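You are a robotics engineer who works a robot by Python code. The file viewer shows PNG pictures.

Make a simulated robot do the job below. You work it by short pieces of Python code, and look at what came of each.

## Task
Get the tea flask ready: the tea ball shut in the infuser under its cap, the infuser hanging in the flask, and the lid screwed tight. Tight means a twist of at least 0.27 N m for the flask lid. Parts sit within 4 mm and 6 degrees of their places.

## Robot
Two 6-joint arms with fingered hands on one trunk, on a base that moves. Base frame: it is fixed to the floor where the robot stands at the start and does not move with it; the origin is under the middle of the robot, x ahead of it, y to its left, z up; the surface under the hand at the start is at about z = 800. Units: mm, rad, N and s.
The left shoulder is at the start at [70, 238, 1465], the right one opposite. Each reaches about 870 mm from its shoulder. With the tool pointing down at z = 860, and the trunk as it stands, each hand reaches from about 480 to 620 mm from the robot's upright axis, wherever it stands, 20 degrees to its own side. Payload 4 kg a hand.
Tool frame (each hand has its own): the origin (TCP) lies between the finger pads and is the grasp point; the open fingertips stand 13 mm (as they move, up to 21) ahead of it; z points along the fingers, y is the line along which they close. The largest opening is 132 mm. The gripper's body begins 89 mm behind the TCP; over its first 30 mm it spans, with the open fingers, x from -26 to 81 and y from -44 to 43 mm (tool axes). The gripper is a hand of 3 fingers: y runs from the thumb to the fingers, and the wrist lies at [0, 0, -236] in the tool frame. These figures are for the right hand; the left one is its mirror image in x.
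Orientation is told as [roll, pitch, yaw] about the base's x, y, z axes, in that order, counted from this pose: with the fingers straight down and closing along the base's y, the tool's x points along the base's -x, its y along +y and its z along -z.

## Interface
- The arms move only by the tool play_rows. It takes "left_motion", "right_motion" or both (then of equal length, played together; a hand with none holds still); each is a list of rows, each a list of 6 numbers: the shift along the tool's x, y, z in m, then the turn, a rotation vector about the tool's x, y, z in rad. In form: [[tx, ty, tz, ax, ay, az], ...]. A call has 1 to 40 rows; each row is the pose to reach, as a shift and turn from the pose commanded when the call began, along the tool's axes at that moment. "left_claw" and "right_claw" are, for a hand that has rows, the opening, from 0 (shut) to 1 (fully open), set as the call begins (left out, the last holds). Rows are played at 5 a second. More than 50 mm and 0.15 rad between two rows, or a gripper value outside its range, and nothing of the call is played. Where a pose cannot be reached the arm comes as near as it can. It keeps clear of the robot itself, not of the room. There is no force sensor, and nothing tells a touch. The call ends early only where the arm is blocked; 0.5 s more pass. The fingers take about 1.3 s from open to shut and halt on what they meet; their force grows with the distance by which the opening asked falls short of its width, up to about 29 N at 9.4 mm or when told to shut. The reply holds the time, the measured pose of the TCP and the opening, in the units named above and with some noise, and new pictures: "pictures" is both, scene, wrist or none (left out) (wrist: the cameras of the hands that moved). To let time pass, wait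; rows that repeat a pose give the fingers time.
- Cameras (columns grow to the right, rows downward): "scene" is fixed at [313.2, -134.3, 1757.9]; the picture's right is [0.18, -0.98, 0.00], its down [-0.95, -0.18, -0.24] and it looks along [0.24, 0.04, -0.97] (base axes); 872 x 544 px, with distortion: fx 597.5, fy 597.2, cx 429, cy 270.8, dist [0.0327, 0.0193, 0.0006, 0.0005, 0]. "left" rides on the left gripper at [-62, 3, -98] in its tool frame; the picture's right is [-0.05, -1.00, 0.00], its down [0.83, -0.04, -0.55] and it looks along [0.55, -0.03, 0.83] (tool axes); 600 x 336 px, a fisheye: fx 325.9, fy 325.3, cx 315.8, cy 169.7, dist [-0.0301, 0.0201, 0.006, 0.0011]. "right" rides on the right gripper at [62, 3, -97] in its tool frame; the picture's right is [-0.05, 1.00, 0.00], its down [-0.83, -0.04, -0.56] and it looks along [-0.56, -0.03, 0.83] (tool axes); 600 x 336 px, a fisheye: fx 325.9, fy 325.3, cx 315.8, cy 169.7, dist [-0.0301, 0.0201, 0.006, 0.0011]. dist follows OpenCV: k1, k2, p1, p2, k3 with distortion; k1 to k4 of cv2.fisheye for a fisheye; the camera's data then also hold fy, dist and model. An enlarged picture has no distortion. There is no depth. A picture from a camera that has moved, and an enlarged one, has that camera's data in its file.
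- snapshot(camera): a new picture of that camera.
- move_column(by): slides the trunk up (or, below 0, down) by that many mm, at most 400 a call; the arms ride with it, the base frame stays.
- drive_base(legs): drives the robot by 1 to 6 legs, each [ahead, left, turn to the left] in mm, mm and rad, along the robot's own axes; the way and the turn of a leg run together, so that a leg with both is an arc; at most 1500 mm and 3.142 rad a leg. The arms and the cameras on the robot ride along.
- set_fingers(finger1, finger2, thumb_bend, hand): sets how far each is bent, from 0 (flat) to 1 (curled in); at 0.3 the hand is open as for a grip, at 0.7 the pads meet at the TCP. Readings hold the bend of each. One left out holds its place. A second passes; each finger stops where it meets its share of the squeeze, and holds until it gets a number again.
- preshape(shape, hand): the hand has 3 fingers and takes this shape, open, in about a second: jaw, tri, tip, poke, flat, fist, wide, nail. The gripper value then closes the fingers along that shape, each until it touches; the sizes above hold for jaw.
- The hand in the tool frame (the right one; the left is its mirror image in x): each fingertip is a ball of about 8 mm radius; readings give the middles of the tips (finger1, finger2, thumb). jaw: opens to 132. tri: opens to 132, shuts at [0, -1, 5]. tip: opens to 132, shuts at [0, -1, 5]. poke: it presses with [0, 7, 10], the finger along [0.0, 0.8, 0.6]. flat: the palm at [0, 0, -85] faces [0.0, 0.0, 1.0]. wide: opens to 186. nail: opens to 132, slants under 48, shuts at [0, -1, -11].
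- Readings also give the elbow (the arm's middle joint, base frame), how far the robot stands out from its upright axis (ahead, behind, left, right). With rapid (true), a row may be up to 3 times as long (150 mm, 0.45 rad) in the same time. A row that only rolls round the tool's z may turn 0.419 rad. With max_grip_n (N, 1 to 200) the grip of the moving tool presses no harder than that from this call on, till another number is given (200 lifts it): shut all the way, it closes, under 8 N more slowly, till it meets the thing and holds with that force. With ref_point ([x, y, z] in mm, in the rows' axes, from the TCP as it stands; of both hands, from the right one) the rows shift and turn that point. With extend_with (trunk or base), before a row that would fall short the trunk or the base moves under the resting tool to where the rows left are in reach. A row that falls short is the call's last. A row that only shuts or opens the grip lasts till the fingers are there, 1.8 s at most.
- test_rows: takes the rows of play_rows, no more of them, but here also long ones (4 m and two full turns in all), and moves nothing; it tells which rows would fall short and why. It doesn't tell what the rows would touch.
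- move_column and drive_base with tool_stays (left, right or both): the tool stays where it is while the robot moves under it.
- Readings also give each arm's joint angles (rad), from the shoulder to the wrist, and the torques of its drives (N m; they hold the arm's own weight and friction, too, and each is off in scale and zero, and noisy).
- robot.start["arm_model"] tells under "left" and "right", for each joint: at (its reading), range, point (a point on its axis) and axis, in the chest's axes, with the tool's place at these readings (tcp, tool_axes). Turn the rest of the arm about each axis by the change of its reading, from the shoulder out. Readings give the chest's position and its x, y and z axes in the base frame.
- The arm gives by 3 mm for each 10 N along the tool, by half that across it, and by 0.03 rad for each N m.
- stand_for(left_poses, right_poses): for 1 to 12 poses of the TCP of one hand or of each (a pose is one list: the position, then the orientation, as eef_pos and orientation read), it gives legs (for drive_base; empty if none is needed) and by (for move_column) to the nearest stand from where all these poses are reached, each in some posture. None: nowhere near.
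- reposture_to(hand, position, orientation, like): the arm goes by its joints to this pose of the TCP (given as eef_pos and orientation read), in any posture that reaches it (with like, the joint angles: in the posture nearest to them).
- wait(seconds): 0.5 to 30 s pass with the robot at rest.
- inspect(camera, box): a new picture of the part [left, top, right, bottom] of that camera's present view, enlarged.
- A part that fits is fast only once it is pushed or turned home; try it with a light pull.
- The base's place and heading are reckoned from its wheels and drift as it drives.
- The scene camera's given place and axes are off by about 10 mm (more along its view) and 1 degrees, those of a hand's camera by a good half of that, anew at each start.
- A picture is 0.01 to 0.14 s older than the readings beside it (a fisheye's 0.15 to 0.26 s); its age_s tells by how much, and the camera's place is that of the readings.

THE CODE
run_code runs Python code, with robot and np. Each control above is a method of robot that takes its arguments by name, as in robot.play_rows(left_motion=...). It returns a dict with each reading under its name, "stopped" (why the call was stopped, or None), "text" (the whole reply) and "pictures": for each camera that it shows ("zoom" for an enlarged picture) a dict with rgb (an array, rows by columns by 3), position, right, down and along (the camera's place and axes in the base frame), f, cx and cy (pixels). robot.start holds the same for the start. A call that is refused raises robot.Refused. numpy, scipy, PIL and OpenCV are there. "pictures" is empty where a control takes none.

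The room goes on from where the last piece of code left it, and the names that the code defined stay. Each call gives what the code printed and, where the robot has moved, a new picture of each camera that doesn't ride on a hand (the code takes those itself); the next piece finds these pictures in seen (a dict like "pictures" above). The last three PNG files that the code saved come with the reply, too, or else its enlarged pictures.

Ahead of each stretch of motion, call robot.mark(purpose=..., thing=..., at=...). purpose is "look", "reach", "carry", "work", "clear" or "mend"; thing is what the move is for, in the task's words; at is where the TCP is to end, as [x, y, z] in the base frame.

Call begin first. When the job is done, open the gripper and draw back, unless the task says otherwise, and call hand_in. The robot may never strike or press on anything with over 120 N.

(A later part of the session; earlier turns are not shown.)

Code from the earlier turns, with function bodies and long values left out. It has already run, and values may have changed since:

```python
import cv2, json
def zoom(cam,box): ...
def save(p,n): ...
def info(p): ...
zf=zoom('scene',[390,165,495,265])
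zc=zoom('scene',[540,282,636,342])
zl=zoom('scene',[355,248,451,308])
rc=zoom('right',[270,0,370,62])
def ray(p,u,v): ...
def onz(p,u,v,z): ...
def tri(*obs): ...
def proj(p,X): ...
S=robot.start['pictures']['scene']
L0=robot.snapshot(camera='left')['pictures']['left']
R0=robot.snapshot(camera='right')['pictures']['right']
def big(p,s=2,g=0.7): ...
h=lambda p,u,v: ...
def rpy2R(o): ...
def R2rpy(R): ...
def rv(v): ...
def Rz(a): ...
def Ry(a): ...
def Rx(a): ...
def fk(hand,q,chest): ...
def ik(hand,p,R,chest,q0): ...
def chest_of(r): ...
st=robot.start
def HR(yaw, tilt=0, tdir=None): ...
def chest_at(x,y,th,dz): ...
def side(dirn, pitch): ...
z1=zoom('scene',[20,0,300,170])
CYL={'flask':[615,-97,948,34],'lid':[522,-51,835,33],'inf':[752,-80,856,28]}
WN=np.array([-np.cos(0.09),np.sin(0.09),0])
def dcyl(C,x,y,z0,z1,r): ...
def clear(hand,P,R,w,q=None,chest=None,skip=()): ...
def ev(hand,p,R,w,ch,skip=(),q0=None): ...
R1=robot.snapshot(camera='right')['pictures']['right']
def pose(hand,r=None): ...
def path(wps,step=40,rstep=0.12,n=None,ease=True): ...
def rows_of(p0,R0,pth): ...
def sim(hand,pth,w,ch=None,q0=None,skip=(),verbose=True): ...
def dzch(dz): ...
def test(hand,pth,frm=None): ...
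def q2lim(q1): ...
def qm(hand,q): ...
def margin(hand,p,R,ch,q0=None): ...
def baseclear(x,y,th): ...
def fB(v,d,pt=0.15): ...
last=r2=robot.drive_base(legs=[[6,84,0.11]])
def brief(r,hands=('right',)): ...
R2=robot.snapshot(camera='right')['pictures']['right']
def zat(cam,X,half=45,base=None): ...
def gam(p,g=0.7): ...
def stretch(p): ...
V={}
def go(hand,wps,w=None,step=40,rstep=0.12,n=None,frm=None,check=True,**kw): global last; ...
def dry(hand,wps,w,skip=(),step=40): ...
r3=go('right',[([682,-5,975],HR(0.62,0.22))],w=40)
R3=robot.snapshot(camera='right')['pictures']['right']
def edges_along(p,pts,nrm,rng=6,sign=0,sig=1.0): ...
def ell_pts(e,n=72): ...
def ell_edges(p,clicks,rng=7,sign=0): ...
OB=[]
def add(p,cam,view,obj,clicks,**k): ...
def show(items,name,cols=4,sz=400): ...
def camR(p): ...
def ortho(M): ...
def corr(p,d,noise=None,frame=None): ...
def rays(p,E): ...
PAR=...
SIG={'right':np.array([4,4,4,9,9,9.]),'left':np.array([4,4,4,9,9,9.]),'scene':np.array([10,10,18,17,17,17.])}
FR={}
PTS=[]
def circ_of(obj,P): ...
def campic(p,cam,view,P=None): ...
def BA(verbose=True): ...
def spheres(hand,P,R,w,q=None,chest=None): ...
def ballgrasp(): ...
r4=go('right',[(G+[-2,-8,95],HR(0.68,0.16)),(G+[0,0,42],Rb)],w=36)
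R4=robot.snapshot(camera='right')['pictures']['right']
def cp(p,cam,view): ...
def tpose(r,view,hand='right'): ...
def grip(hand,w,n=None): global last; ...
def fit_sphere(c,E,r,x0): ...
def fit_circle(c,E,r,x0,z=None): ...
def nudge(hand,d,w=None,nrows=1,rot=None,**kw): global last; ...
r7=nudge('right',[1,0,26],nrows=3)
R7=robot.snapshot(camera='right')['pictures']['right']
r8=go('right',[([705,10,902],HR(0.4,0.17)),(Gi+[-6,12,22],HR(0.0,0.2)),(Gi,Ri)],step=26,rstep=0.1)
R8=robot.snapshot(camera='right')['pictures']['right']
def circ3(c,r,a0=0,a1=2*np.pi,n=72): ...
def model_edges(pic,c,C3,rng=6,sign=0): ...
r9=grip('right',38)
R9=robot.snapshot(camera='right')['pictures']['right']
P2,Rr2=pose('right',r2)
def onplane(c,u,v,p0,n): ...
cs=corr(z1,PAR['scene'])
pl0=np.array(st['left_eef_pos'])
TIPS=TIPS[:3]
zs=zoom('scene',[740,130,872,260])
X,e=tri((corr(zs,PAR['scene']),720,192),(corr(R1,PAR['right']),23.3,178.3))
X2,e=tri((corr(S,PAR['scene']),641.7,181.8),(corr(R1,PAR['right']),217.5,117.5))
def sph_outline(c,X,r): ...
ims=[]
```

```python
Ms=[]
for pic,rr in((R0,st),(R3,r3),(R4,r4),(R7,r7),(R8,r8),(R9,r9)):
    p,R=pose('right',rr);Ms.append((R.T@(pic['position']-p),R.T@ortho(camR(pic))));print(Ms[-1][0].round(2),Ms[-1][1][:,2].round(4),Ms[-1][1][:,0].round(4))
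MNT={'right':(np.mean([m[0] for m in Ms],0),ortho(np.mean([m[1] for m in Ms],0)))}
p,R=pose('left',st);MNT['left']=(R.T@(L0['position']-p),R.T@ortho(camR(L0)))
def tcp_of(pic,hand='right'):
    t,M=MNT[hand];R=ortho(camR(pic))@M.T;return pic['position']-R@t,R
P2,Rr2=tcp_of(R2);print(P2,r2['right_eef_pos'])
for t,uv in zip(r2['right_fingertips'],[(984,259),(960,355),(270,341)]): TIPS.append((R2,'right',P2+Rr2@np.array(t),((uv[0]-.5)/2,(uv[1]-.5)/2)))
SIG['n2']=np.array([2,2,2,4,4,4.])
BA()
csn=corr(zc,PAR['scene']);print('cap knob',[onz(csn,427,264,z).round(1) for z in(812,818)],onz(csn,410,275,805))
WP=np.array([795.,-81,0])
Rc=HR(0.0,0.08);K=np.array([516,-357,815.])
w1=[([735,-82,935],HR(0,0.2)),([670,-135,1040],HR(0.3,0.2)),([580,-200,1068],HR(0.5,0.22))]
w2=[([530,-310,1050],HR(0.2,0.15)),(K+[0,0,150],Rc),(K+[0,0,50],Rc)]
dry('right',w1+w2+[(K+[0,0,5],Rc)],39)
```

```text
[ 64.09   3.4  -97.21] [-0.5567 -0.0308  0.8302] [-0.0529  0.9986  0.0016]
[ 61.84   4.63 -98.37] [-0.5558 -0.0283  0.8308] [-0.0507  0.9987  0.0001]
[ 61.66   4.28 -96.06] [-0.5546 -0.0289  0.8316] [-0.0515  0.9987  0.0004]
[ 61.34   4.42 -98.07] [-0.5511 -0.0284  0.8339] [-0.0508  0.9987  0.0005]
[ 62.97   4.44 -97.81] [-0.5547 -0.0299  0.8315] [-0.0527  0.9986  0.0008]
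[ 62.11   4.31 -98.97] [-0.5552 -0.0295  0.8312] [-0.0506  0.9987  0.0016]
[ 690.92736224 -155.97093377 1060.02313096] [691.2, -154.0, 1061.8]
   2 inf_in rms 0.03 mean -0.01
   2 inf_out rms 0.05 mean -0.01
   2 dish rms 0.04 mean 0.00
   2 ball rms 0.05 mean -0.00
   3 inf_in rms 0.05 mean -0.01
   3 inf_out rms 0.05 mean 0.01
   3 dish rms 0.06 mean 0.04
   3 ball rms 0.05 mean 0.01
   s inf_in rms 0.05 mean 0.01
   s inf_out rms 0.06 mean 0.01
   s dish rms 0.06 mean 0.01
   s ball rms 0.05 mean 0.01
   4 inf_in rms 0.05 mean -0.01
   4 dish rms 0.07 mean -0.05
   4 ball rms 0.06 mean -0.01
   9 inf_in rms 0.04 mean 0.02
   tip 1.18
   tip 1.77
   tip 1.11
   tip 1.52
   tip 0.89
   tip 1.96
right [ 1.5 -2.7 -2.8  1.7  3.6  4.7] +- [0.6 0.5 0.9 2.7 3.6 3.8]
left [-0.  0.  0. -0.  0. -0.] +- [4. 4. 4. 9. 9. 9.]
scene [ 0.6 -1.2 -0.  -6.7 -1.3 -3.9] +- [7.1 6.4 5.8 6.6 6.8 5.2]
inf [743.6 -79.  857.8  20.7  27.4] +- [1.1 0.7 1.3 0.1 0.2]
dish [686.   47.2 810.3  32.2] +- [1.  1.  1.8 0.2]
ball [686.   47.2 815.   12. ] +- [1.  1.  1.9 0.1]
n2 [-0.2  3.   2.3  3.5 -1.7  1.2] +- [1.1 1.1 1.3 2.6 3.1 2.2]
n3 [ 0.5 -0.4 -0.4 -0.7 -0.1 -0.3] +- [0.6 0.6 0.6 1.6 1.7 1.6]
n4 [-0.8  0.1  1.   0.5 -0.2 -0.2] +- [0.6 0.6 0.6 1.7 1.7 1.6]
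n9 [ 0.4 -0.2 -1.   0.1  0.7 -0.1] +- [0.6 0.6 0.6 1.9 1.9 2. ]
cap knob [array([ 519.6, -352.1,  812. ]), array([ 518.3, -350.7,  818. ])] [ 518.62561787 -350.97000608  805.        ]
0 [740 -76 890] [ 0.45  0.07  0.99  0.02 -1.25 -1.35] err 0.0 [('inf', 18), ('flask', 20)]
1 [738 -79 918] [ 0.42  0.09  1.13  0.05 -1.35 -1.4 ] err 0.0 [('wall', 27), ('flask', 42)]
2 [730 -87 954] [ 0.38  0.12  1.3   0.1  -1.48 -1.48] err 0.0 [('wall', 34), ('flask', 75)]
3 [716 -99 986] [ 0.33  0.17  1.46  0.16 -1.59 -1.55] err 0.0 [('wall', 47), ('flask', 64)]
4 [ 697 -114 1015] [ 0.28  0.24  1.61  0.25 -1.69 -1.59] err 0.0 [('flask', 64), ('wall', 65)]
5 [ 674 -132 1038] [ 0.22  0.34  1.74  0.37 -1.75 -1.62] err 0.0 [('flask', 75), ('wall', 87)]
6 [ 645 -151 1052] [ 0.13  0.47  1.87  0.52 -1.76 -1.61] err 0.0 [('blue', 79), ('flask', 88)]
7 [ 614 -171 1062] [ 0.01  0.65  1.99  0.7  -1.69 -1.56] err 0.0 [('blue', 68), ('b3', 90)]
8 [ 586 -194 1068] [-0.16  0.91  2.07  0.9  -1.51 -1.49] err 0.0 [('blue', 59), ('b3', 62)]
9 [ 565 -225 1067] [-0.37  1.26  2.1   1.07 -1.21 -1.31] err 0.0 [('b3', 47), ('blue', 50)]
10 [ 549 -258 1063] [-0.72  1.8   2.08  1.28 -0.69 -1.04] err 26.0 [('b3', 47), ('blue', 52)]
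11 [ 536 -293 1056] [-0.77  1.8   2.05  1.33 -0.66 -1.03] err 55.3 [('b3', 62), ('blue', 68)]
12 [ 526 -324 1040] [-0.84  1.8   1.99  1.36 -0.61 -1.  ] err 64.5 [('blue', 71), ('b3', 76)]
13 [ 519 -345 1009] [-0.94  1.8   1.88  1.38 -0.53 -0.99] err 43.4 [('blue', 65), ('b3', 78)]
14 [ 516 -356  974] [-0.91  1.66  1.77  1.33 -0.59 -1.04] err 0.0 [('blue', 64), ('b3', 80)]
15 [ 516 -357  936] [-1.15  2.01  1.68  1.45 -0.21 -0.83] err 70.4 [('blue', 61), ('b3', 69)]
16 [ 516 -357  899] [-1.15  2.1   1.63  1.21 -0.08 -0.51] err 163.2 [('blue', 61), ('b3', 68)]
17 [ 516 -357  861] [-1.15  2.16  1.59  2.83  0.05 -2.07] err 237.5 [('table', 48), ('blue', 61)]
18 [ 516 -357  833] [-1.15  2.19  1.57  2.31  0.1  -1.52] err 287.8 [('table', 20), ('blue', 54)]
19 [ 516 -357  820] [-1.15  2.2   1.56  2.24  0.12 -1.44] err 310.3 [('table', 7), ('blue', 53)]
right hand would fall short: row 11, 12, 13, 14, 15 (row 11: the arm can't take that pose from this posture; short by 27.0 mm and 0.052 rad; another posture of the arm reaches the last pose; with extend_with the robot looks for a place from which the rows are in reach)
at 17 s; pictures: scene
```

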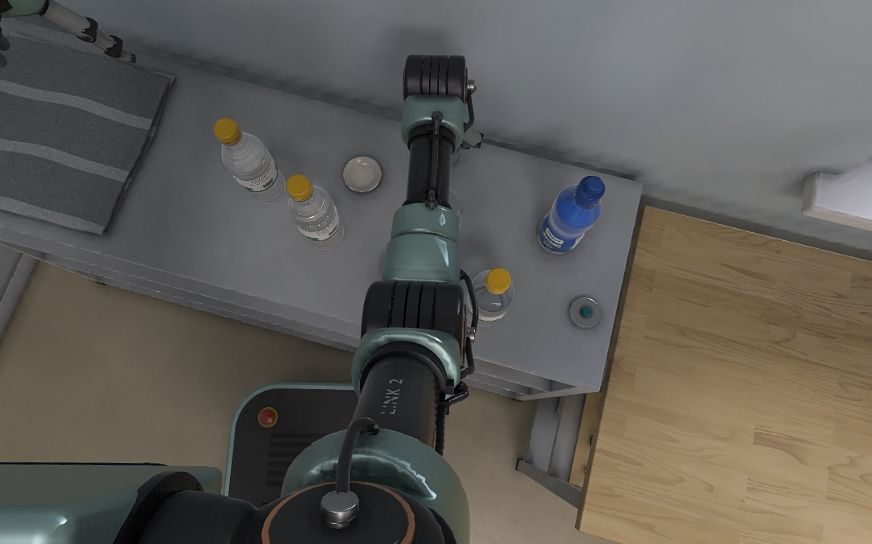

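```python
OBS={'b1':(630,209,1020,34),'b2':(570,91,1020,34),'b3':(495,-189,1018,34),'blue':(637,-290,1040,36)}
CYL['inf']=[743.5,-79,858,28];CYL['flask']=[608,-95,948,34];CYL['lid']=[515,-50,835,33]
Rc=HR(0.0,0.08);K=np.array([519,-351,816.])
w1=[([735,-82,935],HR(-0.05,0.18)),([675,-135,1010],HR(0.25,0.15)),([600,-195,1028],HR(0.5,0.12))]
w2=[([562,-243,1018],HR(0.45,0.08)),([530,-315,960],HR(0.2,0.06)),(K+[0,0,70],Rc)]
dry('right',w1+w2+[(K+[0,0,5],Rc)],39)
```

```text
0 [740 -75 890] [ 0.45  0.07  0.99  0.02 -1.25 -1.34] err 0.0 [('inf', 17), ('flask', 19)]
1 [738 -79 918] [ 0.43  0.08  1.12  0.04 -1.37 -1.37] err 0.0 [('wall', 25), ('flask', 43)]
2 [729 -88 954] [ 0.39  0.12  1.28  0.09 -1.5  -1.45] err 0.0 [('wall', 31), ('flask', 71)]
3 [ 710 -105  982] [ 0.33  0.18  1.45  0.17 -1.62 -1.54] err 0.0 [('wall', 47), ('flask', 53)]
4 [ 686 -126 1004] [ 0.27  0.27  1.59  0.27 -1.7  -1.6 ] err 0.0 [('flask', 48), ('wall', 68)]
5 [ 658 -148 1017] [ 0.19  0.37  1.71  0.4  -1.75 -1.66] err 0.0 [('flask', 54), ('blue', 67)]
6 [ 628 -171 1025] [ 0.09  0.5   1.82  0.54 -1.75 -1.68] err 0.0 [('blue', 44), ('flask', 65)]
7 [ 599 -196 1028] [-0.02  0.66  1.89  0.7  -1.68 -1.7 ] err 0.0 [('blue', 28), ('b3', 51)]
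8 [ 574 -225 1023] [-0.14  0.82  1.93  0.82 -1.58 -1.61] err 0.0 [('blue', 22), ('b3', 26)]
9 [ 555 -256 1013] [-0.26  0.98  1.92  0.93 -1.43 -1.52] err 0.0 [('b3', 21), ('blue', 31)]
10 [ 542 -285  992] [-0.37  1.06  1.87  0.98 -1.29 -1.45] err 0.0 [('b3', 25), ('blue', 45)]
11 [ 532 -311  966] [-0.41  1.06  1.79  0.98 -1.21 -1.42] err 0.0 [('b3', 41), ('blue', 55)]
12 [ 524 -333  935] [-0.42  1.    1.69  0.96 -1.15 -1.42] err 0.0 [('b3', 50), ('blue', 59)]
13 [ 520 -349  901] [-0.39  0.91  1.57  0.9  -1.11 -1.44] err 0.0 [('blue', 62), ('b3', 64)]
14 [ 519 -351  863] [-0.31  0.79  1.43  0.82 -1.08 -1.51] err 0.0 [('table', 50), ('blue', 60)]
15 [ 519 -351  834] [-0.25  0.71  1.32  0.77 -1.05 -1.59] err 0.0 [('table', 21), ('blue', 52)]
16 [ 519 -351  821] [-0.22  0.68  1.26  0.76 -1.03 -1.62] err 0.0 [('table', 8), ('blue', 51)]
every row is in reach
at 17 s; pictures: scene
```

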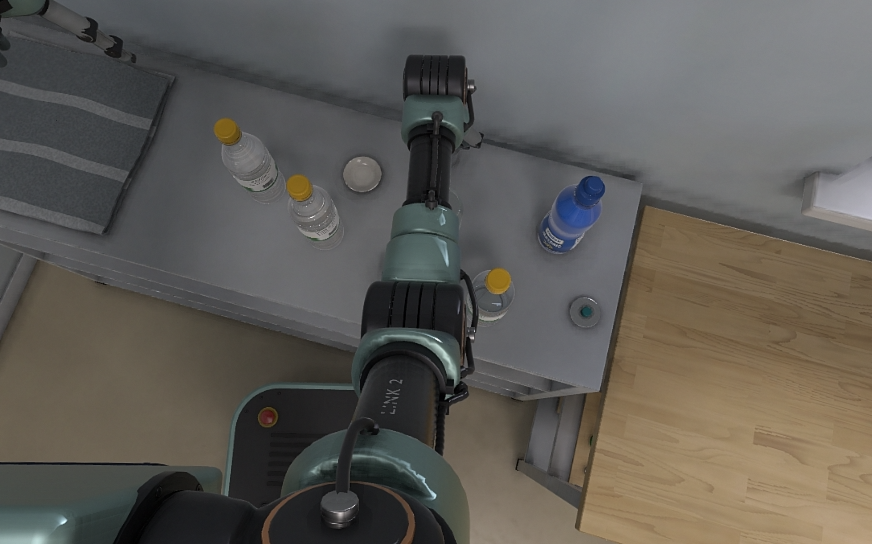

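```python
robot.mark(purpose='reach',thing='infuser cap',at=[519,-351,820])
r10=go('right',[([735,-82,935],HR(-0.02,0.18)),([700,-113,995],HR(0.28,0.16)),([655,-150,1020],HR(0.55,0.14))],step=36)
R10=robot.snapshot(camera='right')['pictures']['right']
V['10fl']=zat('right',[608,-95,935],50,R10)
V['10inf']=zat('right',[743,-79,840],45,R10)
save(big(R10),'a.png');save(np.hstack([stretch(V['10fl']),gam(V['10inf'])]),'b.png');save(stretch(zat('scene',[743,-79,830],45)),'c.png')
```

```text
t 19.1 stopped None base [113.1, 105.1, 0.169] chest [115.1, 106.6, 1463.3]
right [655.2, -148.8, 1021.2] [0.0, -0.139, 0.55] w 37.9 q [0.18, 0.405, 0.0, 1.737, 0.464, -1.766, -1.874] tq [9.99, 3.76, -0.18, 4.98, -0.02, -0.06, 0.06] tips [[12.4, 26.4, 5.3], [-11.9, 26.8, 5.9], [-0.3, -27.5, 4.7]] bend [0.59, 0.59, 0.58]
at 19 s; pictures: scene, a.png, b.png, c.png
```

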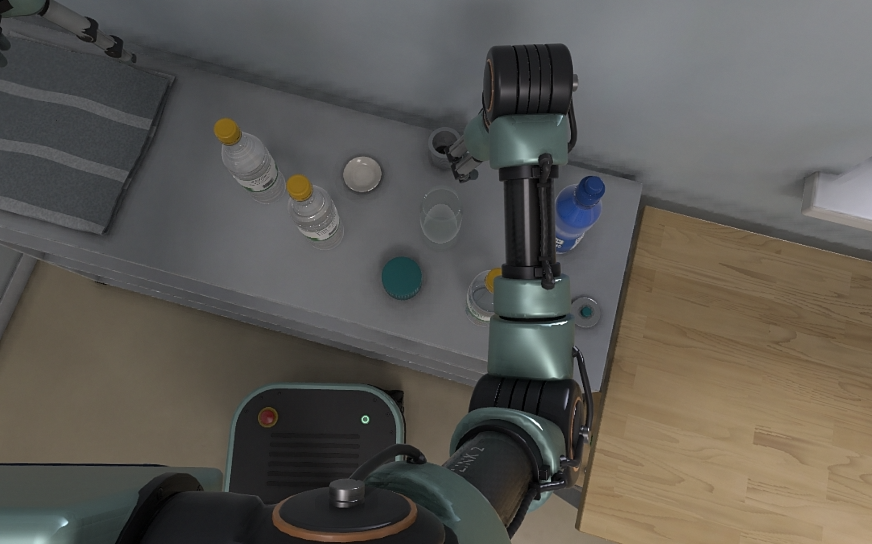

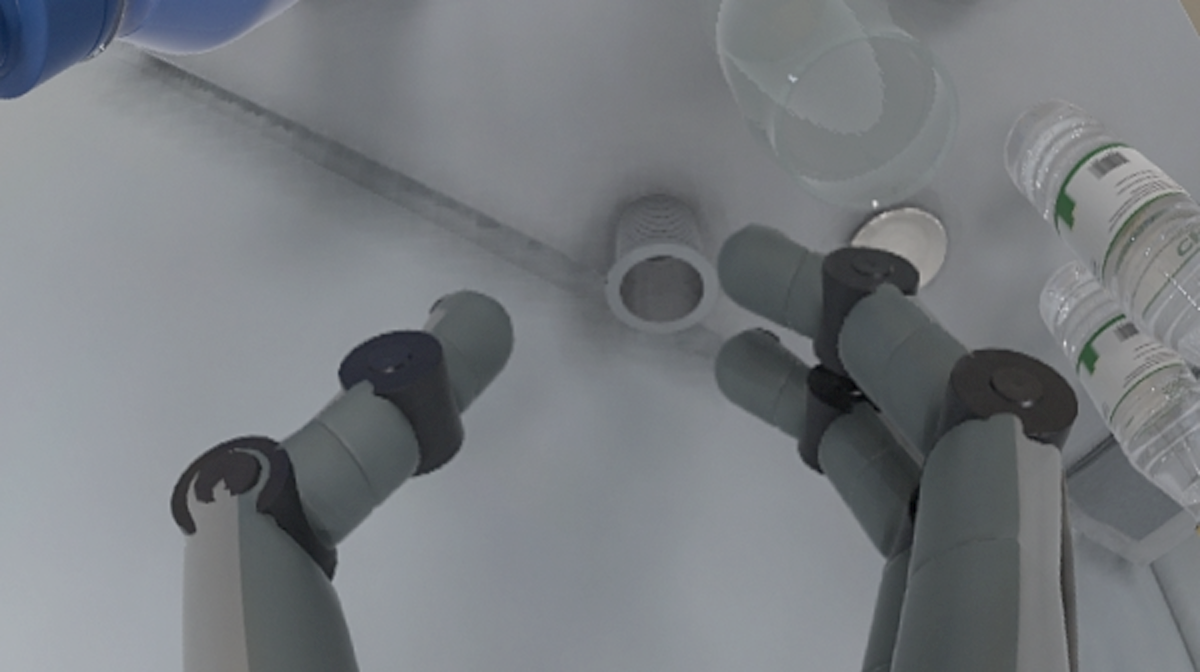

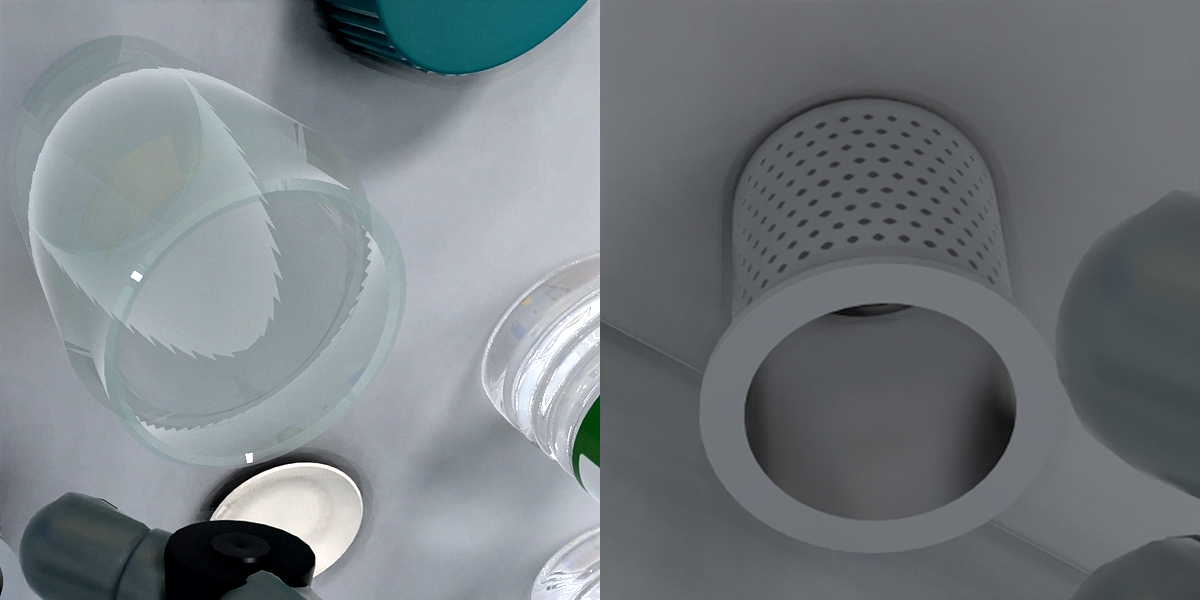

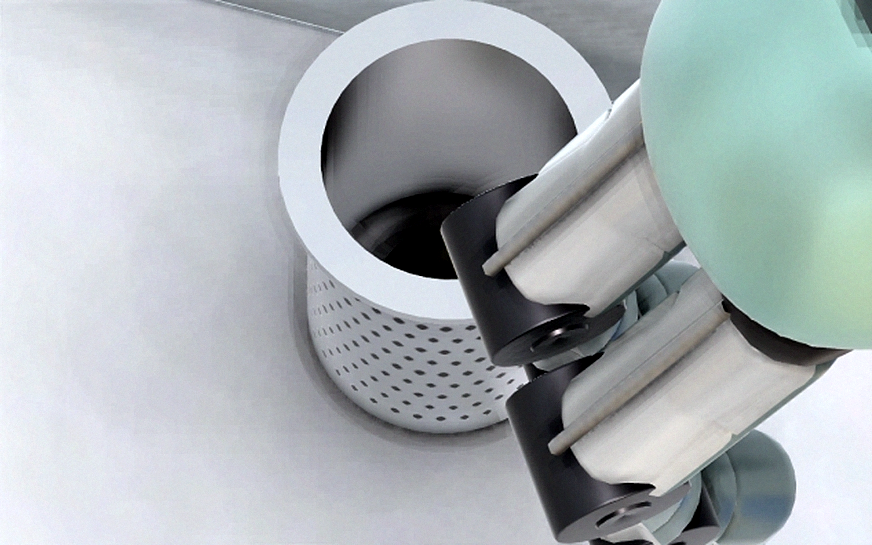

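```python
add(V['10inf'],'right','10','inf_in',[(145,415),(285,303),(416,412),(278,521),(185,337),(375,490)],rng=4)
def sp(p): q=dict(p);q['rgb']=stretch(p);return q
E=ell_edges(sp(V['10fl']),[(104,385),(118,430),(160,459),(215,467),(280,455),(350,410),(392,345),(406,285),(390,220),(345,184),(300,178),(240,190),(170,232),(125,290)],rng=3)
OB.append((V['10fl'],'right','10','fl',E))
PAR['fl']=np.array([608,-95,948,27.5])
c10=cp(V['10fl'],'right','10');print(fit_circle(c10,E,27.5,[608,-95,948]))
x,_=fit_circle(c10,E,27.5,[608,-95,948])
its=[(sp(V['10fl']),E)]
for pic,cam,view in((V['2fl'],'right','2'),(V['3fl'],'right','3'),(zf,'scene','s')):
    its.append((sp(pic),proj(cp(pic,cam,view),circ3(x,27.5))))
def show2(items,name,cols=2):
    ims=[]
    for p,E in items:
        im=np.zeros((600,600,3),np.uint8);src=np.ascontiguousarray(p['rgb']).copy()
        for u,v in E:
            if abs(u)<2000 and abs(v)<2000: cv2.circle(src,(int(round(u)),int(round(v))),1,(255,0,0),-1)
        if src.shape[1]>600: src=src[:,136:736]
        im[:src.shape[0]]=src;ims.append(im)
    while len(ims)%cols: ims.append(np.zeros_like(ims[0]))
    save(np.vstack([np.hstack(ims[i:i+cols]) for i in range(0,len(ims),cols)]),name)
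show2(its,'a.png')
```

```text
(array([609.51, -95.74, 950.9 ]), 0.04)
at 19 s; pictures: a.png
```

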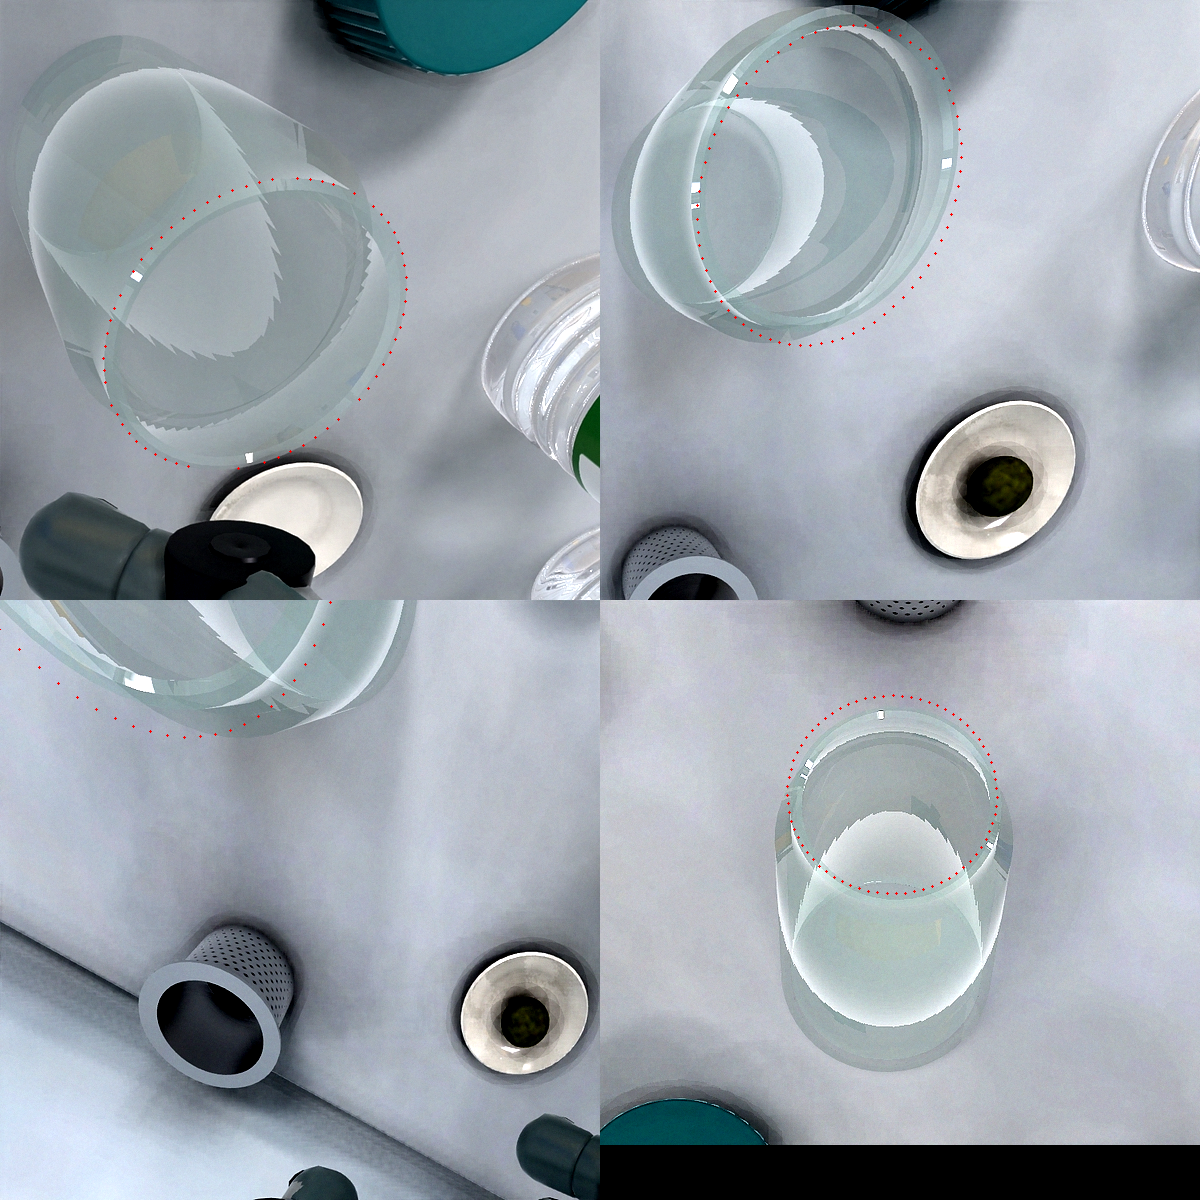

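```python
E2=ell_edges(sp(V['2fl']),[(92,200),(100,140),(128,75),(170,35),(310,25),(345,70),(357,130),(345,205),(305,270),(250,315),(180,330),(120,300)],rng=4)
Es=ell_edges(sp(zf),[(428,110),(327,207),(534,207),(430,299),(357,138),(502,137),(355,270),(505,270)],rng=3)
E3=np.array([(10,0),(35,28),(60,49),(120,84),(165,95)],float)
OB+=[(V['2fl'],'right','2','fl',E2),(zf,'scene','s','fl',Es)]
add(zl,'scene','s','lid',[(241,258),(422,79),(605,258),(420,430),(295,135),(550,378)],rng=4);PAR['lid']=np.array([515,-50,832,32.])
BA()
x=PAR['fl']
show2([(sp(pic),proj(cp(pic,cam,view),circ3(x,x[3]))) for pic,cam,view in((V['10fl'],'right','10'),(V['2fl'],'right','2'),(V['3fl'],'right','3'),(zf,'scene','s'))],'a.png')
```

```text
2 inf_in rms 0.04 mean 0.01
   2 inf_out rms 0.05 mean -0.01
   2 dish rms 0.05 mean -0.02
   2 ball rms 0.06 mean -0.01
   3 inf_in rms 0.05 mean 0.01
   3 inf_out rms 0.05 mean 0.01
   3 dish rms 0.06 mean 0.04
   3 ball rms 0.05 mean 0.01
   s inf_in rms 0.05 mean -0.01
   s inf_out rms 0.07 mean -0.03
   s dish rms 0.09 mean -0.03
   s ball rms 0.09 mean 0.00
   4 inf_in rms 0.05 mean 0.00
   4 dish rms 0.07 mean -0.02
   4 ball rms 0.06 mean -0.00
   9 inf_in rms 0.04 mean 0.03
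   10 inf_in rms 0.06 mean -0.05
   10 fl rms 0.07 mean 0.04
   2 fl rms 0.11 mean 0.08
   s fl rms 0.82 mean -0.49
   s lid rms 0.00 mean 0.00
   tip 1.09
   tip 1.8
   tip 1.16
   tip 1.49
   tip 1.11
   tip 1.81
right [ 1.3 -2.7 -3.   1.9  5.8  2.5] +- [0.6 0.5 0.9 2.4 2.9 3.4]
left [ 0. -0.  0.  0.  0. -0.] +- [4. 4. 4. 9. 9. 9.]
scene [  7.   -6.8   5.2 -11.   -7.5  -7.8] +- [4.2 3.4 4.1 3.6 4.2 4.4]
inf [743.1 -78.5 858.9  20.5  27.2] +- [0.9 0.7 1.1 0.1 0.1]
dish [685.7  46.8 811.5  32.1] +- [0.9 0.9 1.5 0.2]
ball [685.7  46.8 816.1  11.9] +- [0.9 1.  1.6 0.1]
n2 [ 0.2  4.1  1.   2.7 -2.8  1. ] +- [0.9 0.8 0.9 2.1 2.7 1.7]
n3 [ 1.  -0.2 -0.7 -0.4 -0.1 -0.2] +- [0.5 0.5 0.5 1.6 1.7 1.5]
n4 [-0.7 -0.   1.3  0.4 -0.2 -0.1] +- [0.6 0.6 0.6 1.6 1.7 1.6]
n9 [ 0.7  0.  -0.8  0.3  0.4  0.1] +- [0.6 0.6 0.5 1.9 1.9 2. ]
fl [607.6 -98.  953.8  27. ] +- [0.7 0.9 1.4 0.2]
lid [ 322.2 -139.7 1754.5    0. ] +- [  221.8 18246.3    11.     28.9]
n10 [-1.1 -0.4  0.  -0.4  0.7  0.2] +- [0.6 0.6 0.6 1.7 1.7 1.8]
at 19 s; pictures: a.png
```

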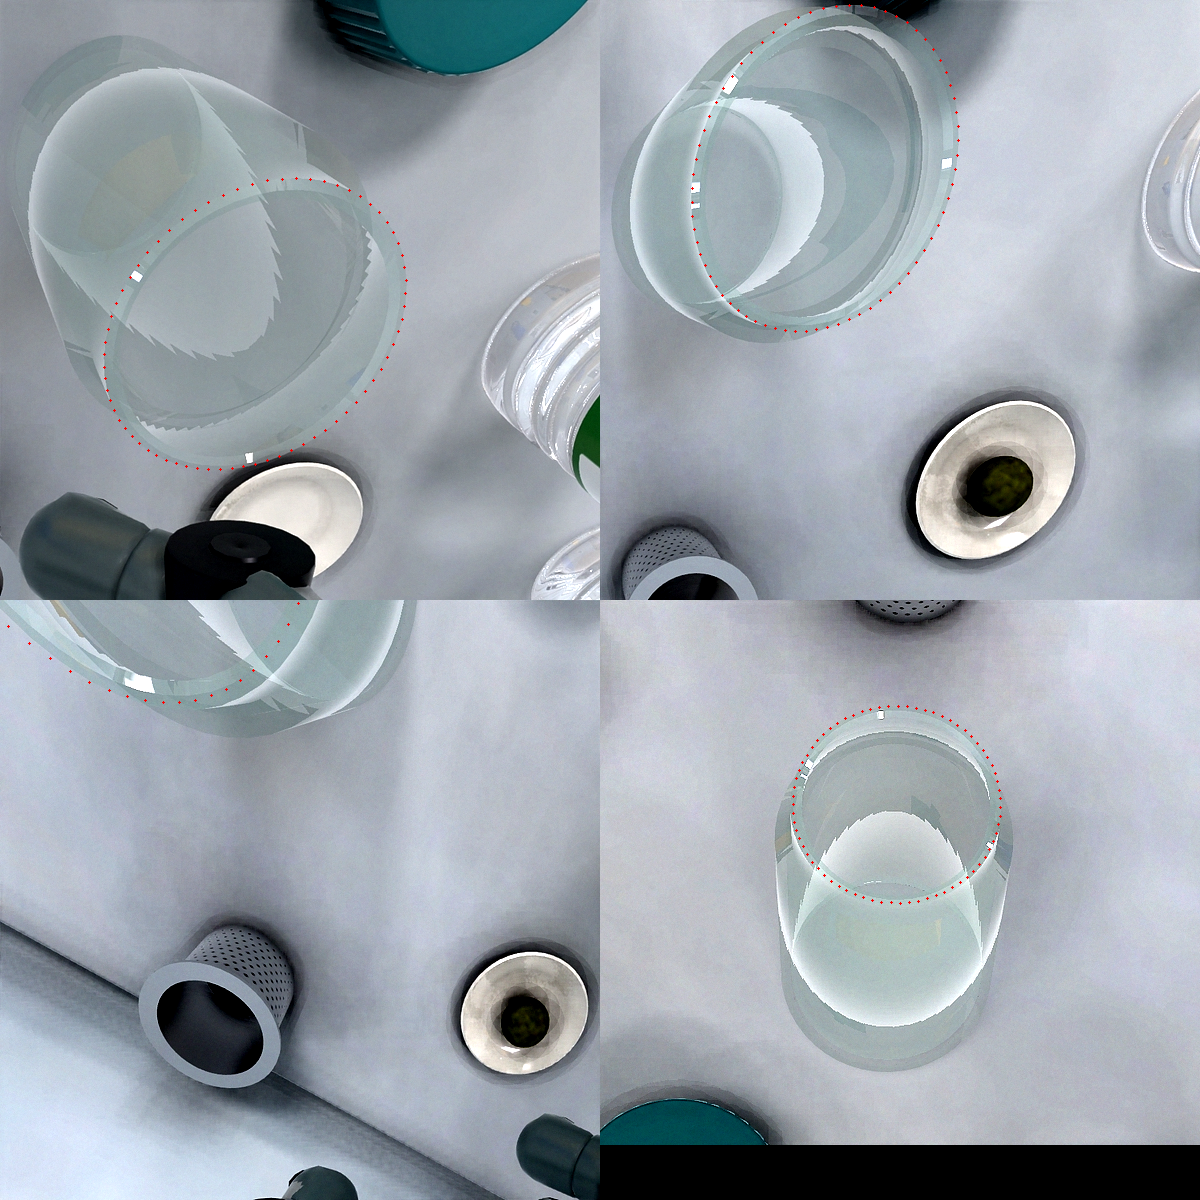

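```python
OB=[o for o in OB if o[3]!='lid'];PAR.pop('lid');BA(False)
CYL['flask']=[607.6,-98,954,34]
csn=corr(zc,PAR['scene']);print('cap knob',[onz(csn,427,264,z).round(1) for z in(812,818)])
K=onz(csn,427,264,817)
robot.mark(purpose='reach',thing='infuser cap',at=[K[0],K[1],820])
wp=[([600,-195,1030],HR(0.52,0.12)),([562,-243,1020],HR(0.45,0.08)),([530,-315,962],HR(0.2,0.07)),(K+[0,0,55],Rc)]
r11=go('right',wp,step=36)
R11=robot.snapshot(camera='right')['pictures']['right']
V['11cap']=zat('right',K-[0,0,8],36,R11)
save(big(R11),'a.png');save(gam(V['11cap']),'b.png');save(gam(zat('scene',[743,-79,835],45),0.45),'c.png')
```

```text
right [ 1.3 -2.7 -3.   1.9  5.8  2.5] +- [0.6 0.5 0.9 2.4 2.9 3.4]
left [ 0.  0. -0.  0. -0. -0.] +- [4. 4. 4. 9. 9. 9.]
scene [  7.   -6.8   5.2 -11.   -7.5  -7.8] +- [4.2 3.4 4.1 3.6 4.2 4.4]
inf [743.1 -78.5 858.9  20.5  27.2] +- [0.9 0.7 1.1 0.1 0.1]
dish [685.7  46.8 811.5  32.1] +- [0.9 0.9 1.5 0.2]
ball [685.7  46.8 816.1  11.9] +- [0.9 1.  1.6 0.1]
n2 [ 0.2  4.1  1.   2.7 -2.8  1. ] +- [0.9 0.8 0.9 2.1 2.7 1.7]
n3 [ 1.  -0.2 -0.7 -0.4 -0.1 -0.2] +- [0.5 0.5 0.5 1.6 1.7 1.5]
n4 [-0.7 -0.   1.3  0.4 -0.2 -0.1] +- [0.6 0.6 0.6 1.6 1.7 1.6]
n9 [ 0.7  0.  -0.8  0.3  0.4  0.1] +- [0.6 0.6 0.5 1.9 1.9 2. ]
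fl [607.6 -98.  953.8  27. ] +- [0.7 0.9 1.4 0.2]
n10 [-1.1 -0.4  0.  -0.4  0.7  0.2] +- [0.6 0.6 0.6 1.7 1.7 1.8]
cap knob [array([ 522.5, -350.8,  812. ]), array([ 521.2, -349.5,  818. ])]
t 22.6 stopped None base [113.1, 105.1, 0.169] chest [114.7, 105.1, 1464.0]
right [521.9, -351.1, 872.1] [0.001, -0.081, 0.002] w 37.9 q [-0.337, 0.826, 0.0, 1.478, 0.845, -1.089, -1.475] tq [2.39, 9.49, -0.13, 3.47, 0.1, -0.04, 0.04] tips [[12.4, 26.4, 5.3], [-11.9, 26.8, 5.9], [-0.3, -27.5, 4.7]] bend [0.59, 0.59, 0.58]
at 23 s; pictures: scene, a.png, b.png, c.png
```

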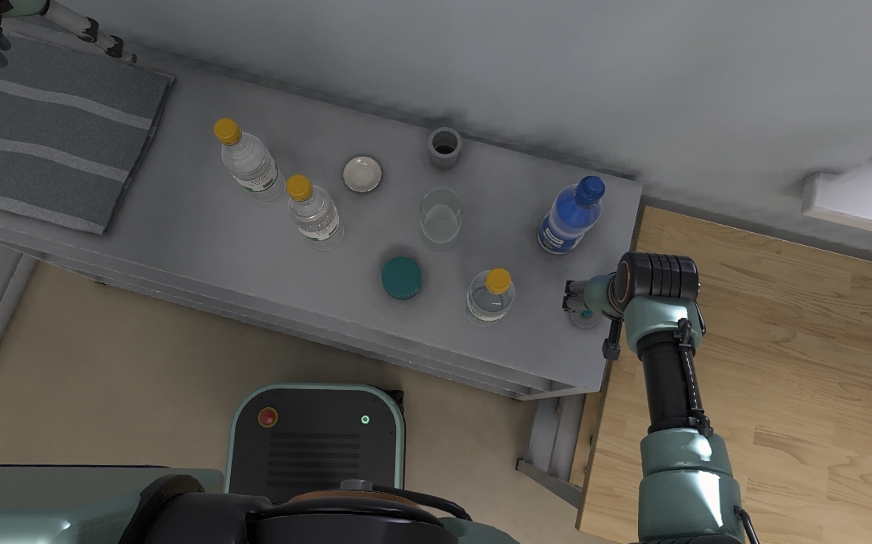

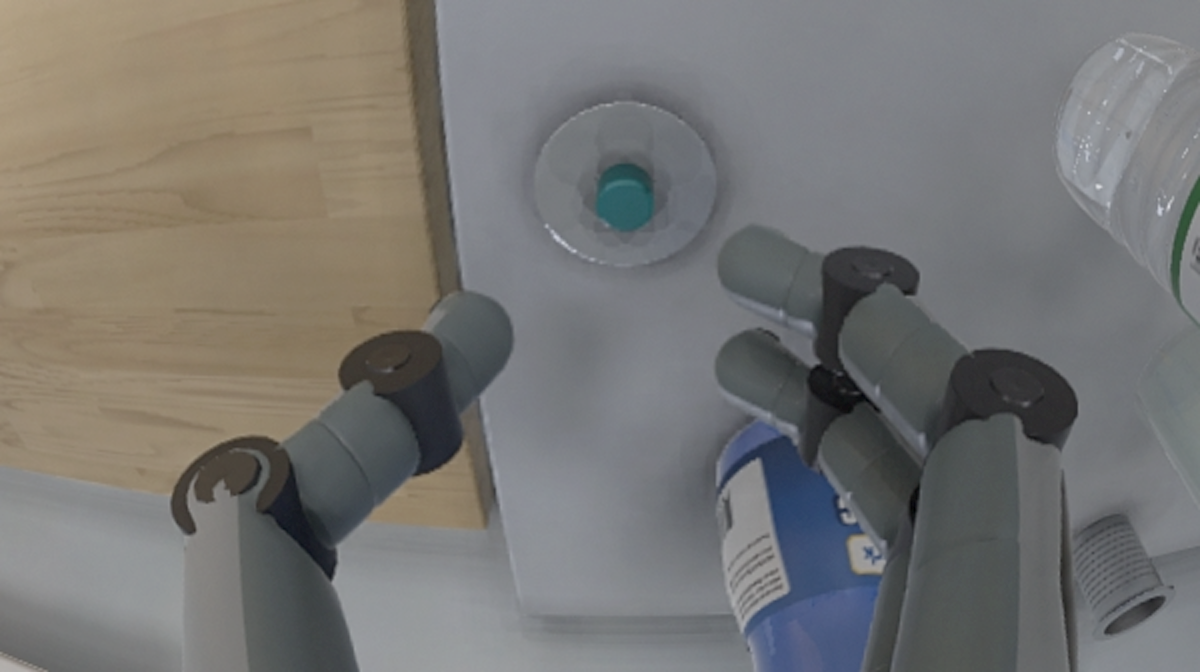

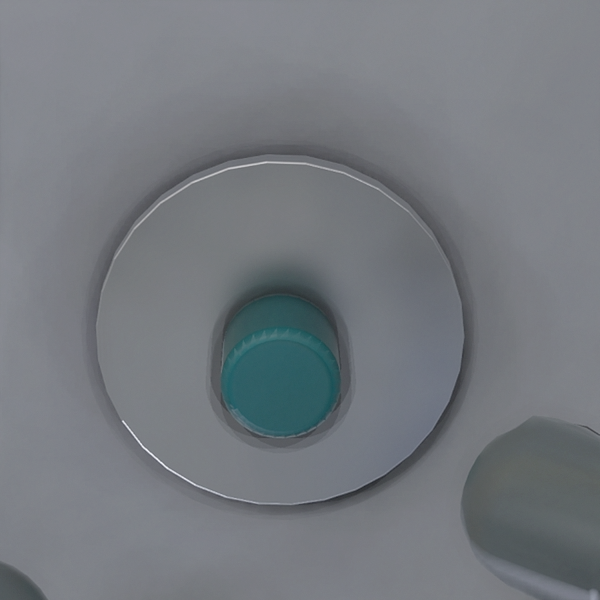

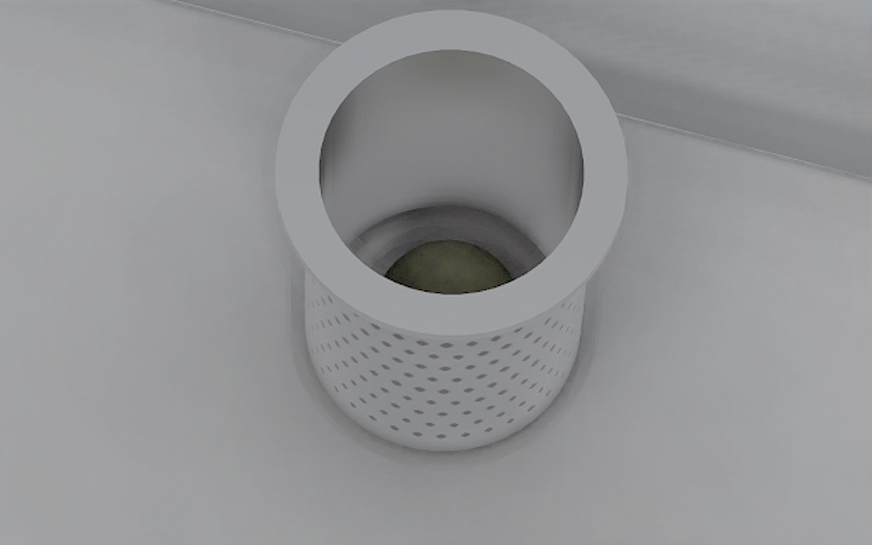

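```python
V['11inf']=zat('right',[743,-79,830],45,R11)
add(V['11cap'],'right','11','cap',[(96,335),(280,162),(464,335),(280,503),(150,210),(410,210),(150,455),(415,452)],rng=3)
add(zc,'scene','s','cap',[(274,268),(405,142),(547,280),(415,409),(315,172),(510,372),(505,183),(315,372)],rng=3)
add(rc,'right','0','cap',[(168,328),(296,188),(425,325),(296,465),(205,228),(388,425),(388,228),(205,425)],rng=3);FR['0']='f0'
PAR['cap']=np.array([521,-350,806,24.5]);PAR['knob']=np.array([521,-350,817.])
PTS+=[(V['11cap'],'right','11','knob',(281,387),0.3),(zc,'scene','s','knob',(428,264),0.4),(rc,'right','0','knob',(297,343),0.4)]
BA()
c11=cp(V['11cap'],'right','11')
kz=PAR['knob'][2];print('knob dia',np.linalg.norm(onz(c11,221,385,kz-1.5)-onz(c11,341,385,kz-1.5)),'base front',onz(c11,281,294,PAR['cap'][2]))
save(gam(V['11inf']),'a.png')
```

```text
2 inf_in rms 0.04 mean 0.01
   2 inf_out rms 0.05 mean -0.01
   2 dish rms 0.05 mean -0.03
   2 ball rms 0.06 mean -0.01
   3 inf_in rms 0.05 mean 0.01
   3 inf_out rms 0.05 mean 0.01
   3 dish rms 0.06 mean 0.04
   3 ball rms 0.05 mean 0.01
   s inf_in rms 0.05 mean 0.00
   s inf_out rms 0.07 mean -0.02
   s dish rms 0.11 mean -0.02
   s ball rms 0.11 mean 0.00
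   4 inf_in rms 0.05 mean 0.00
   4 dish rms 0.06 mean -0.01
   4 ball rms 0.06 mean 0.00
   9 inf_in rms 0.05 mean 0.03
   10 inf_in rms 0.06 mean -0.06
   10 fl rms 0.07 mean 0.03
   2 fl rms 0.11 mean 0.09
   s fl rms 0.82 mean -0.48
   11 cap rms 0.06 mean 0.04
   s cap rms 0.16 mean 0.09
   0 cap rms 0.09 mean -0.06
   tip 1.08
   tip 1.83
   tip 1.15
   tip 1.45
   tip 1.16
   tip 1.82
   11 knob 0.07
   s knob 0.16
   0 knob 0.06
right [ 1.3 -2.6 -3.1  2.2  6.1  2.4] +- [0.5 0.5 0.9 2.4 2.5 2.6]
left [-0. -0.  0.  0. -0.  0.] +- [4. 4. 4. 9. 9. 9.]
scene [  6.7  -7.    3.1 -11.6  -7.1  -8.1] +- [4.  3.3 2.5 3.4 4.1 2.5]
inf [743.3 -78.5 858.6  20.5  27.3] +- [0.9 0.7 1.  0.1 0.1]
dish [685.7  47.  811.1  32.1] +- [0.9 0.9 1.3 0.2]
ball [685.7  47.  815.7  12. ] +- [0.9 0.9 1.4 0.1]
n2 [ 0.3  3.9  1.3  2.4 -2.8  1. ] +- [0.9 0.8 0.8 2.  2.6 1.6]
n3 [ 0.9 -0.2 -0.7 -0.5 -0.1 -0.1] +- [0.5 0.5 0.5 1.6 1.7 1.5]
n4 [-0.8  0.   1.2  0.4 -0.1 -0.1] +- [0.6 0.6 0.5 1.6 1.7 1.5]
n9 [ 0.7 -0.  -0.9  0.2  0.4  0.1] +- [0.5 0.6 0.5 1.9 1.9 2. ]
fl [607.5 -98.1 953.7  27. ] +- [0.7 0.8 1.3 0.2]
n10 [-1.1 -0.7  0.1 -0.6  0.5  0.1] +- [0.5 0.6 0.6 1.7 1.7 1.8]
cap [ 520.  -349.5  810.3   23.9] +- [1.2 0.9 2.1 0.2]
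knob [ 519.9 -349.4  821.8] +- [1.2 0.9 2.4]
n11 [ 0.1  0.3 -0.2  0.3  0.1  0.1] +- [0.7 0.7 0.8 2.  2.  2. ]
n0 [ 0.   0.   0.2  0.1 -0.1  0. ] +- [0.8 0.8 0.8 2.  2.  2. ]
f0 [ 0.3  1.6 -0.1] +- [2.3 1.4 7.3]
knob dia 14.949693854238388 base front [ 512.69234102 -348.95680312  810.3422078 ]
at 23 s; pictures: a.png
```

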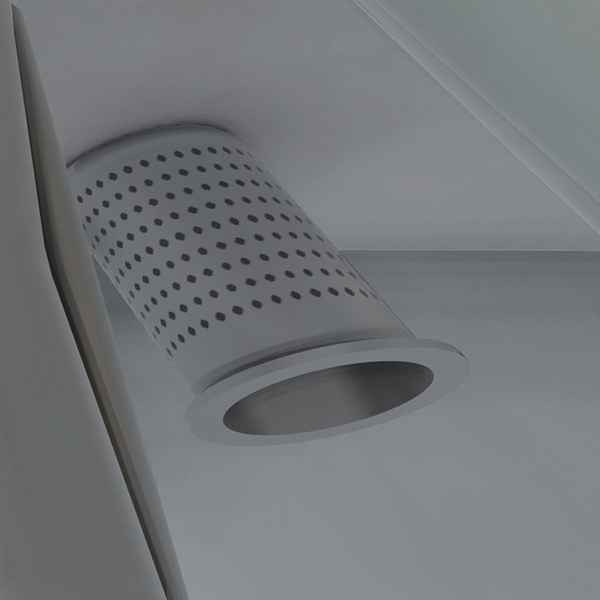

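```python
add(V['11inf'],'right','11','inf_in',[(223,421),(250,395),(320,370),(400,361),(434,376),(400,404),(330,427),(260,435)],rng=3)
BA(False)
Gc=PAR['cap'][:3]+[0,0,10.0]-Rc@np.array([0,2.3,5.]);print(Gc)
robot.mark(purpose='reach',thing='infuser cap',at=Gc.tolist())
r12=go('right',[(Gc,Rc)],w=25,step=16,frm=tpose(r11,'11'))
R12=robot.snapshot(camera='right')['pictures']['right']
V['12cap']=zat('right',PAR['cap'][:3]+[0,0,4],34,R12)
save(gam(V['12cap']),'a.png')
```

```text
right [ 1.3 -2.6 -3.   2.3  6.3  2.2] +- [0.5 0.5 0.9 1.7 2.  2.2]
left [-0.  0.  0.  0.  0.  0.] +- [4. 4. 4. 9. 9. 9.]
scene [  5.3  -7.7   3.8 -12.1  -5.9  -7.5] +- [3.8 3.1 2.5 3.2 3.9 2.4]
inf [743.  -78.5 859.3  20.5  27.2] +- [0.8 0.7 1.  0.1 0.1]
dish [685.6  46.8 811.7  32.1] +- [0.9 0.9 1.3 0.2]
ball [685.6  46.7 816.3  11.9] +- [0.9 0.9 1.3 0.1]
n2 [ 0.4  4.2  1.2  2.2 -2.5  0.7] +- [0.8 0.7 0.7 2.  2.5 1.5]
n3 [ 1.  -0.3 -0.5 -0.4 -0.2 -0.3] +- [0.5 0.5 0.5 1.6 1.6 1.5]
n4 [-0.8 -0.1  1.6  0.4 -0.2 -0.2] +- [0.6 0.6 0.5 1.6 1.7 1.5]
n9 [ 0.7 -0.  -0.6  0.2  0.2  0.1] +- [0.5 0.6 0.5 1.9 1.9 2. ]
fl [607.7 -97.8 953.7  27. ] +- [0.7 0.8 1.3 0.2]
n10 [-1.  -0.4  0.1 -0.4  0.4  0.1] +- [0.5 0.6 0.6 1.7 1.6 1.8]
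cap [ 520.4 -349.6  808.5   24. ] +- [1.1 0.8 1.7 0.2]
knob [ 520.3 -349.5  819.9] +- [1.2 0.9 2. ]
n11 [ 0.   0.2 -1.   0.3  0.6  0.4] +- [0.7 0.7 0.5 1.6 1.6 1.5]
n0 [ 0.   0.   0.2  0.1 -0.1  0. ] +- [0.8 0.8 0.8 2.  2.  2. ]
f0 [ 0.3  1.5 -0.1] +- [2.3 1.4 7.3]
[ 519.99050084 -351.88733332  823.44916858]
t 24.1 stopped None base [113.1, 105.1, 0.169] chest [114.5, 105.3, 1464.0]
right [520.0, -352.2, 823.1] [0.001, -0.081, 0.002] w 24.7 q [-0.239, 0.693, 0.0, 1.288, 0.766, -1.037, -1.607] tq [3.0, 9.1, -0.14, 3.83, 0.05, 0.04, 0.07] tips [[12.2, 19.7, 5.9], [-12.1, 21.3, 4.6], [0.0, -22.1, 3.7]] bend [0.63, 0.62, 0.62]
at 24 s; pictures: scene, a.png
```

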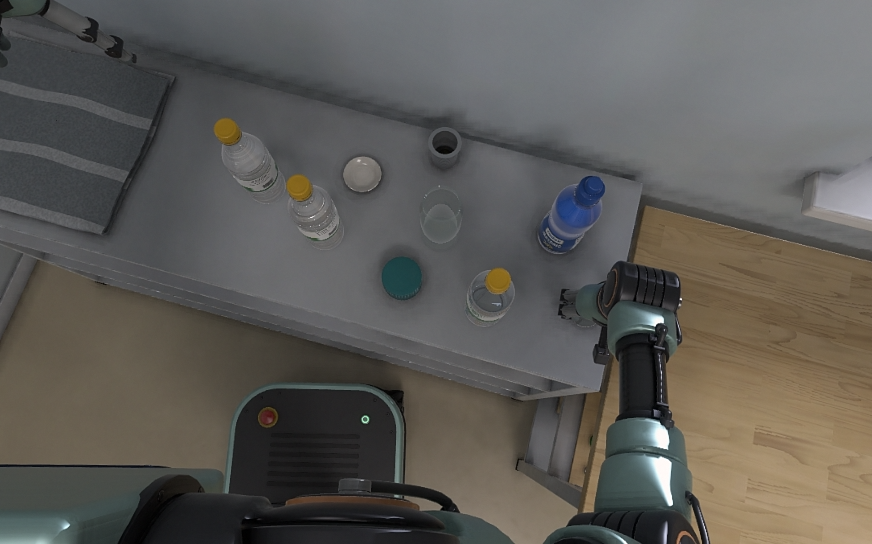

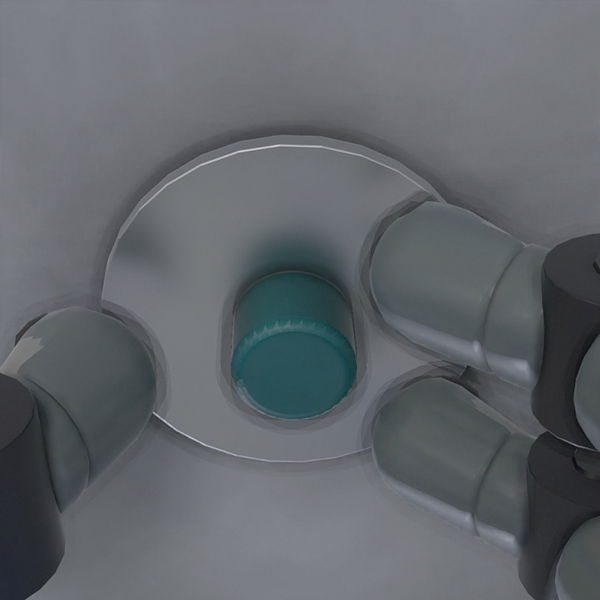

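```python
def cap_in_view(pic,x0,r=24.0,arcs=None):
    c=corr(pic,PAR['right']);x=np.array(x0,float)
    for rng in(10,3):
        E=np.vstack([model_edges(pic,c,circ3(x,r,a,b,24),rng)[0] for a,b in arcs])
        x,res=fit_circle(c,E,r,x)
    return x,res,E
c12=corr(V['12cap'],PAR['right'])
E=ell_edges(V['12cap'],[(103,300),(118,240),(175,180),(290,145),(400,177),(420,190),(160,418),(215,450),(290,462),(350,452)],rng=2)
E=E[((E[:,1]<295)&(E[:,0]<420))|((E[:,1]>420)&(E[:,0]<355))]
x,res=fit_circle(c12,E,24.0,PAR['cap'][:3]);print(x,res)
p,R=tcp_of(V['12cap']);print(p,last['right_eef_pos'],'disc centre in tool',R.T@(x-p))
for t in last['right_fingertips']: print((p+R@np.array(t)-x).round(1))
show2([(V['12cap'],E)],'a.png',1)
```

```text
[ 520.5  -348.28  809.48] 0.07
[ 519.80648747 -351.48638701  825.09909062] [520.0, -352.2, 823.1] disc centre in tool [ 0.54294448  3.16723733 15.63303196]
[-12.4  16.5   8.8]
[11.7 18.1 12. ]
[ -0.4 -25.3  11.9]
at 24 s; pictures: a.png
```

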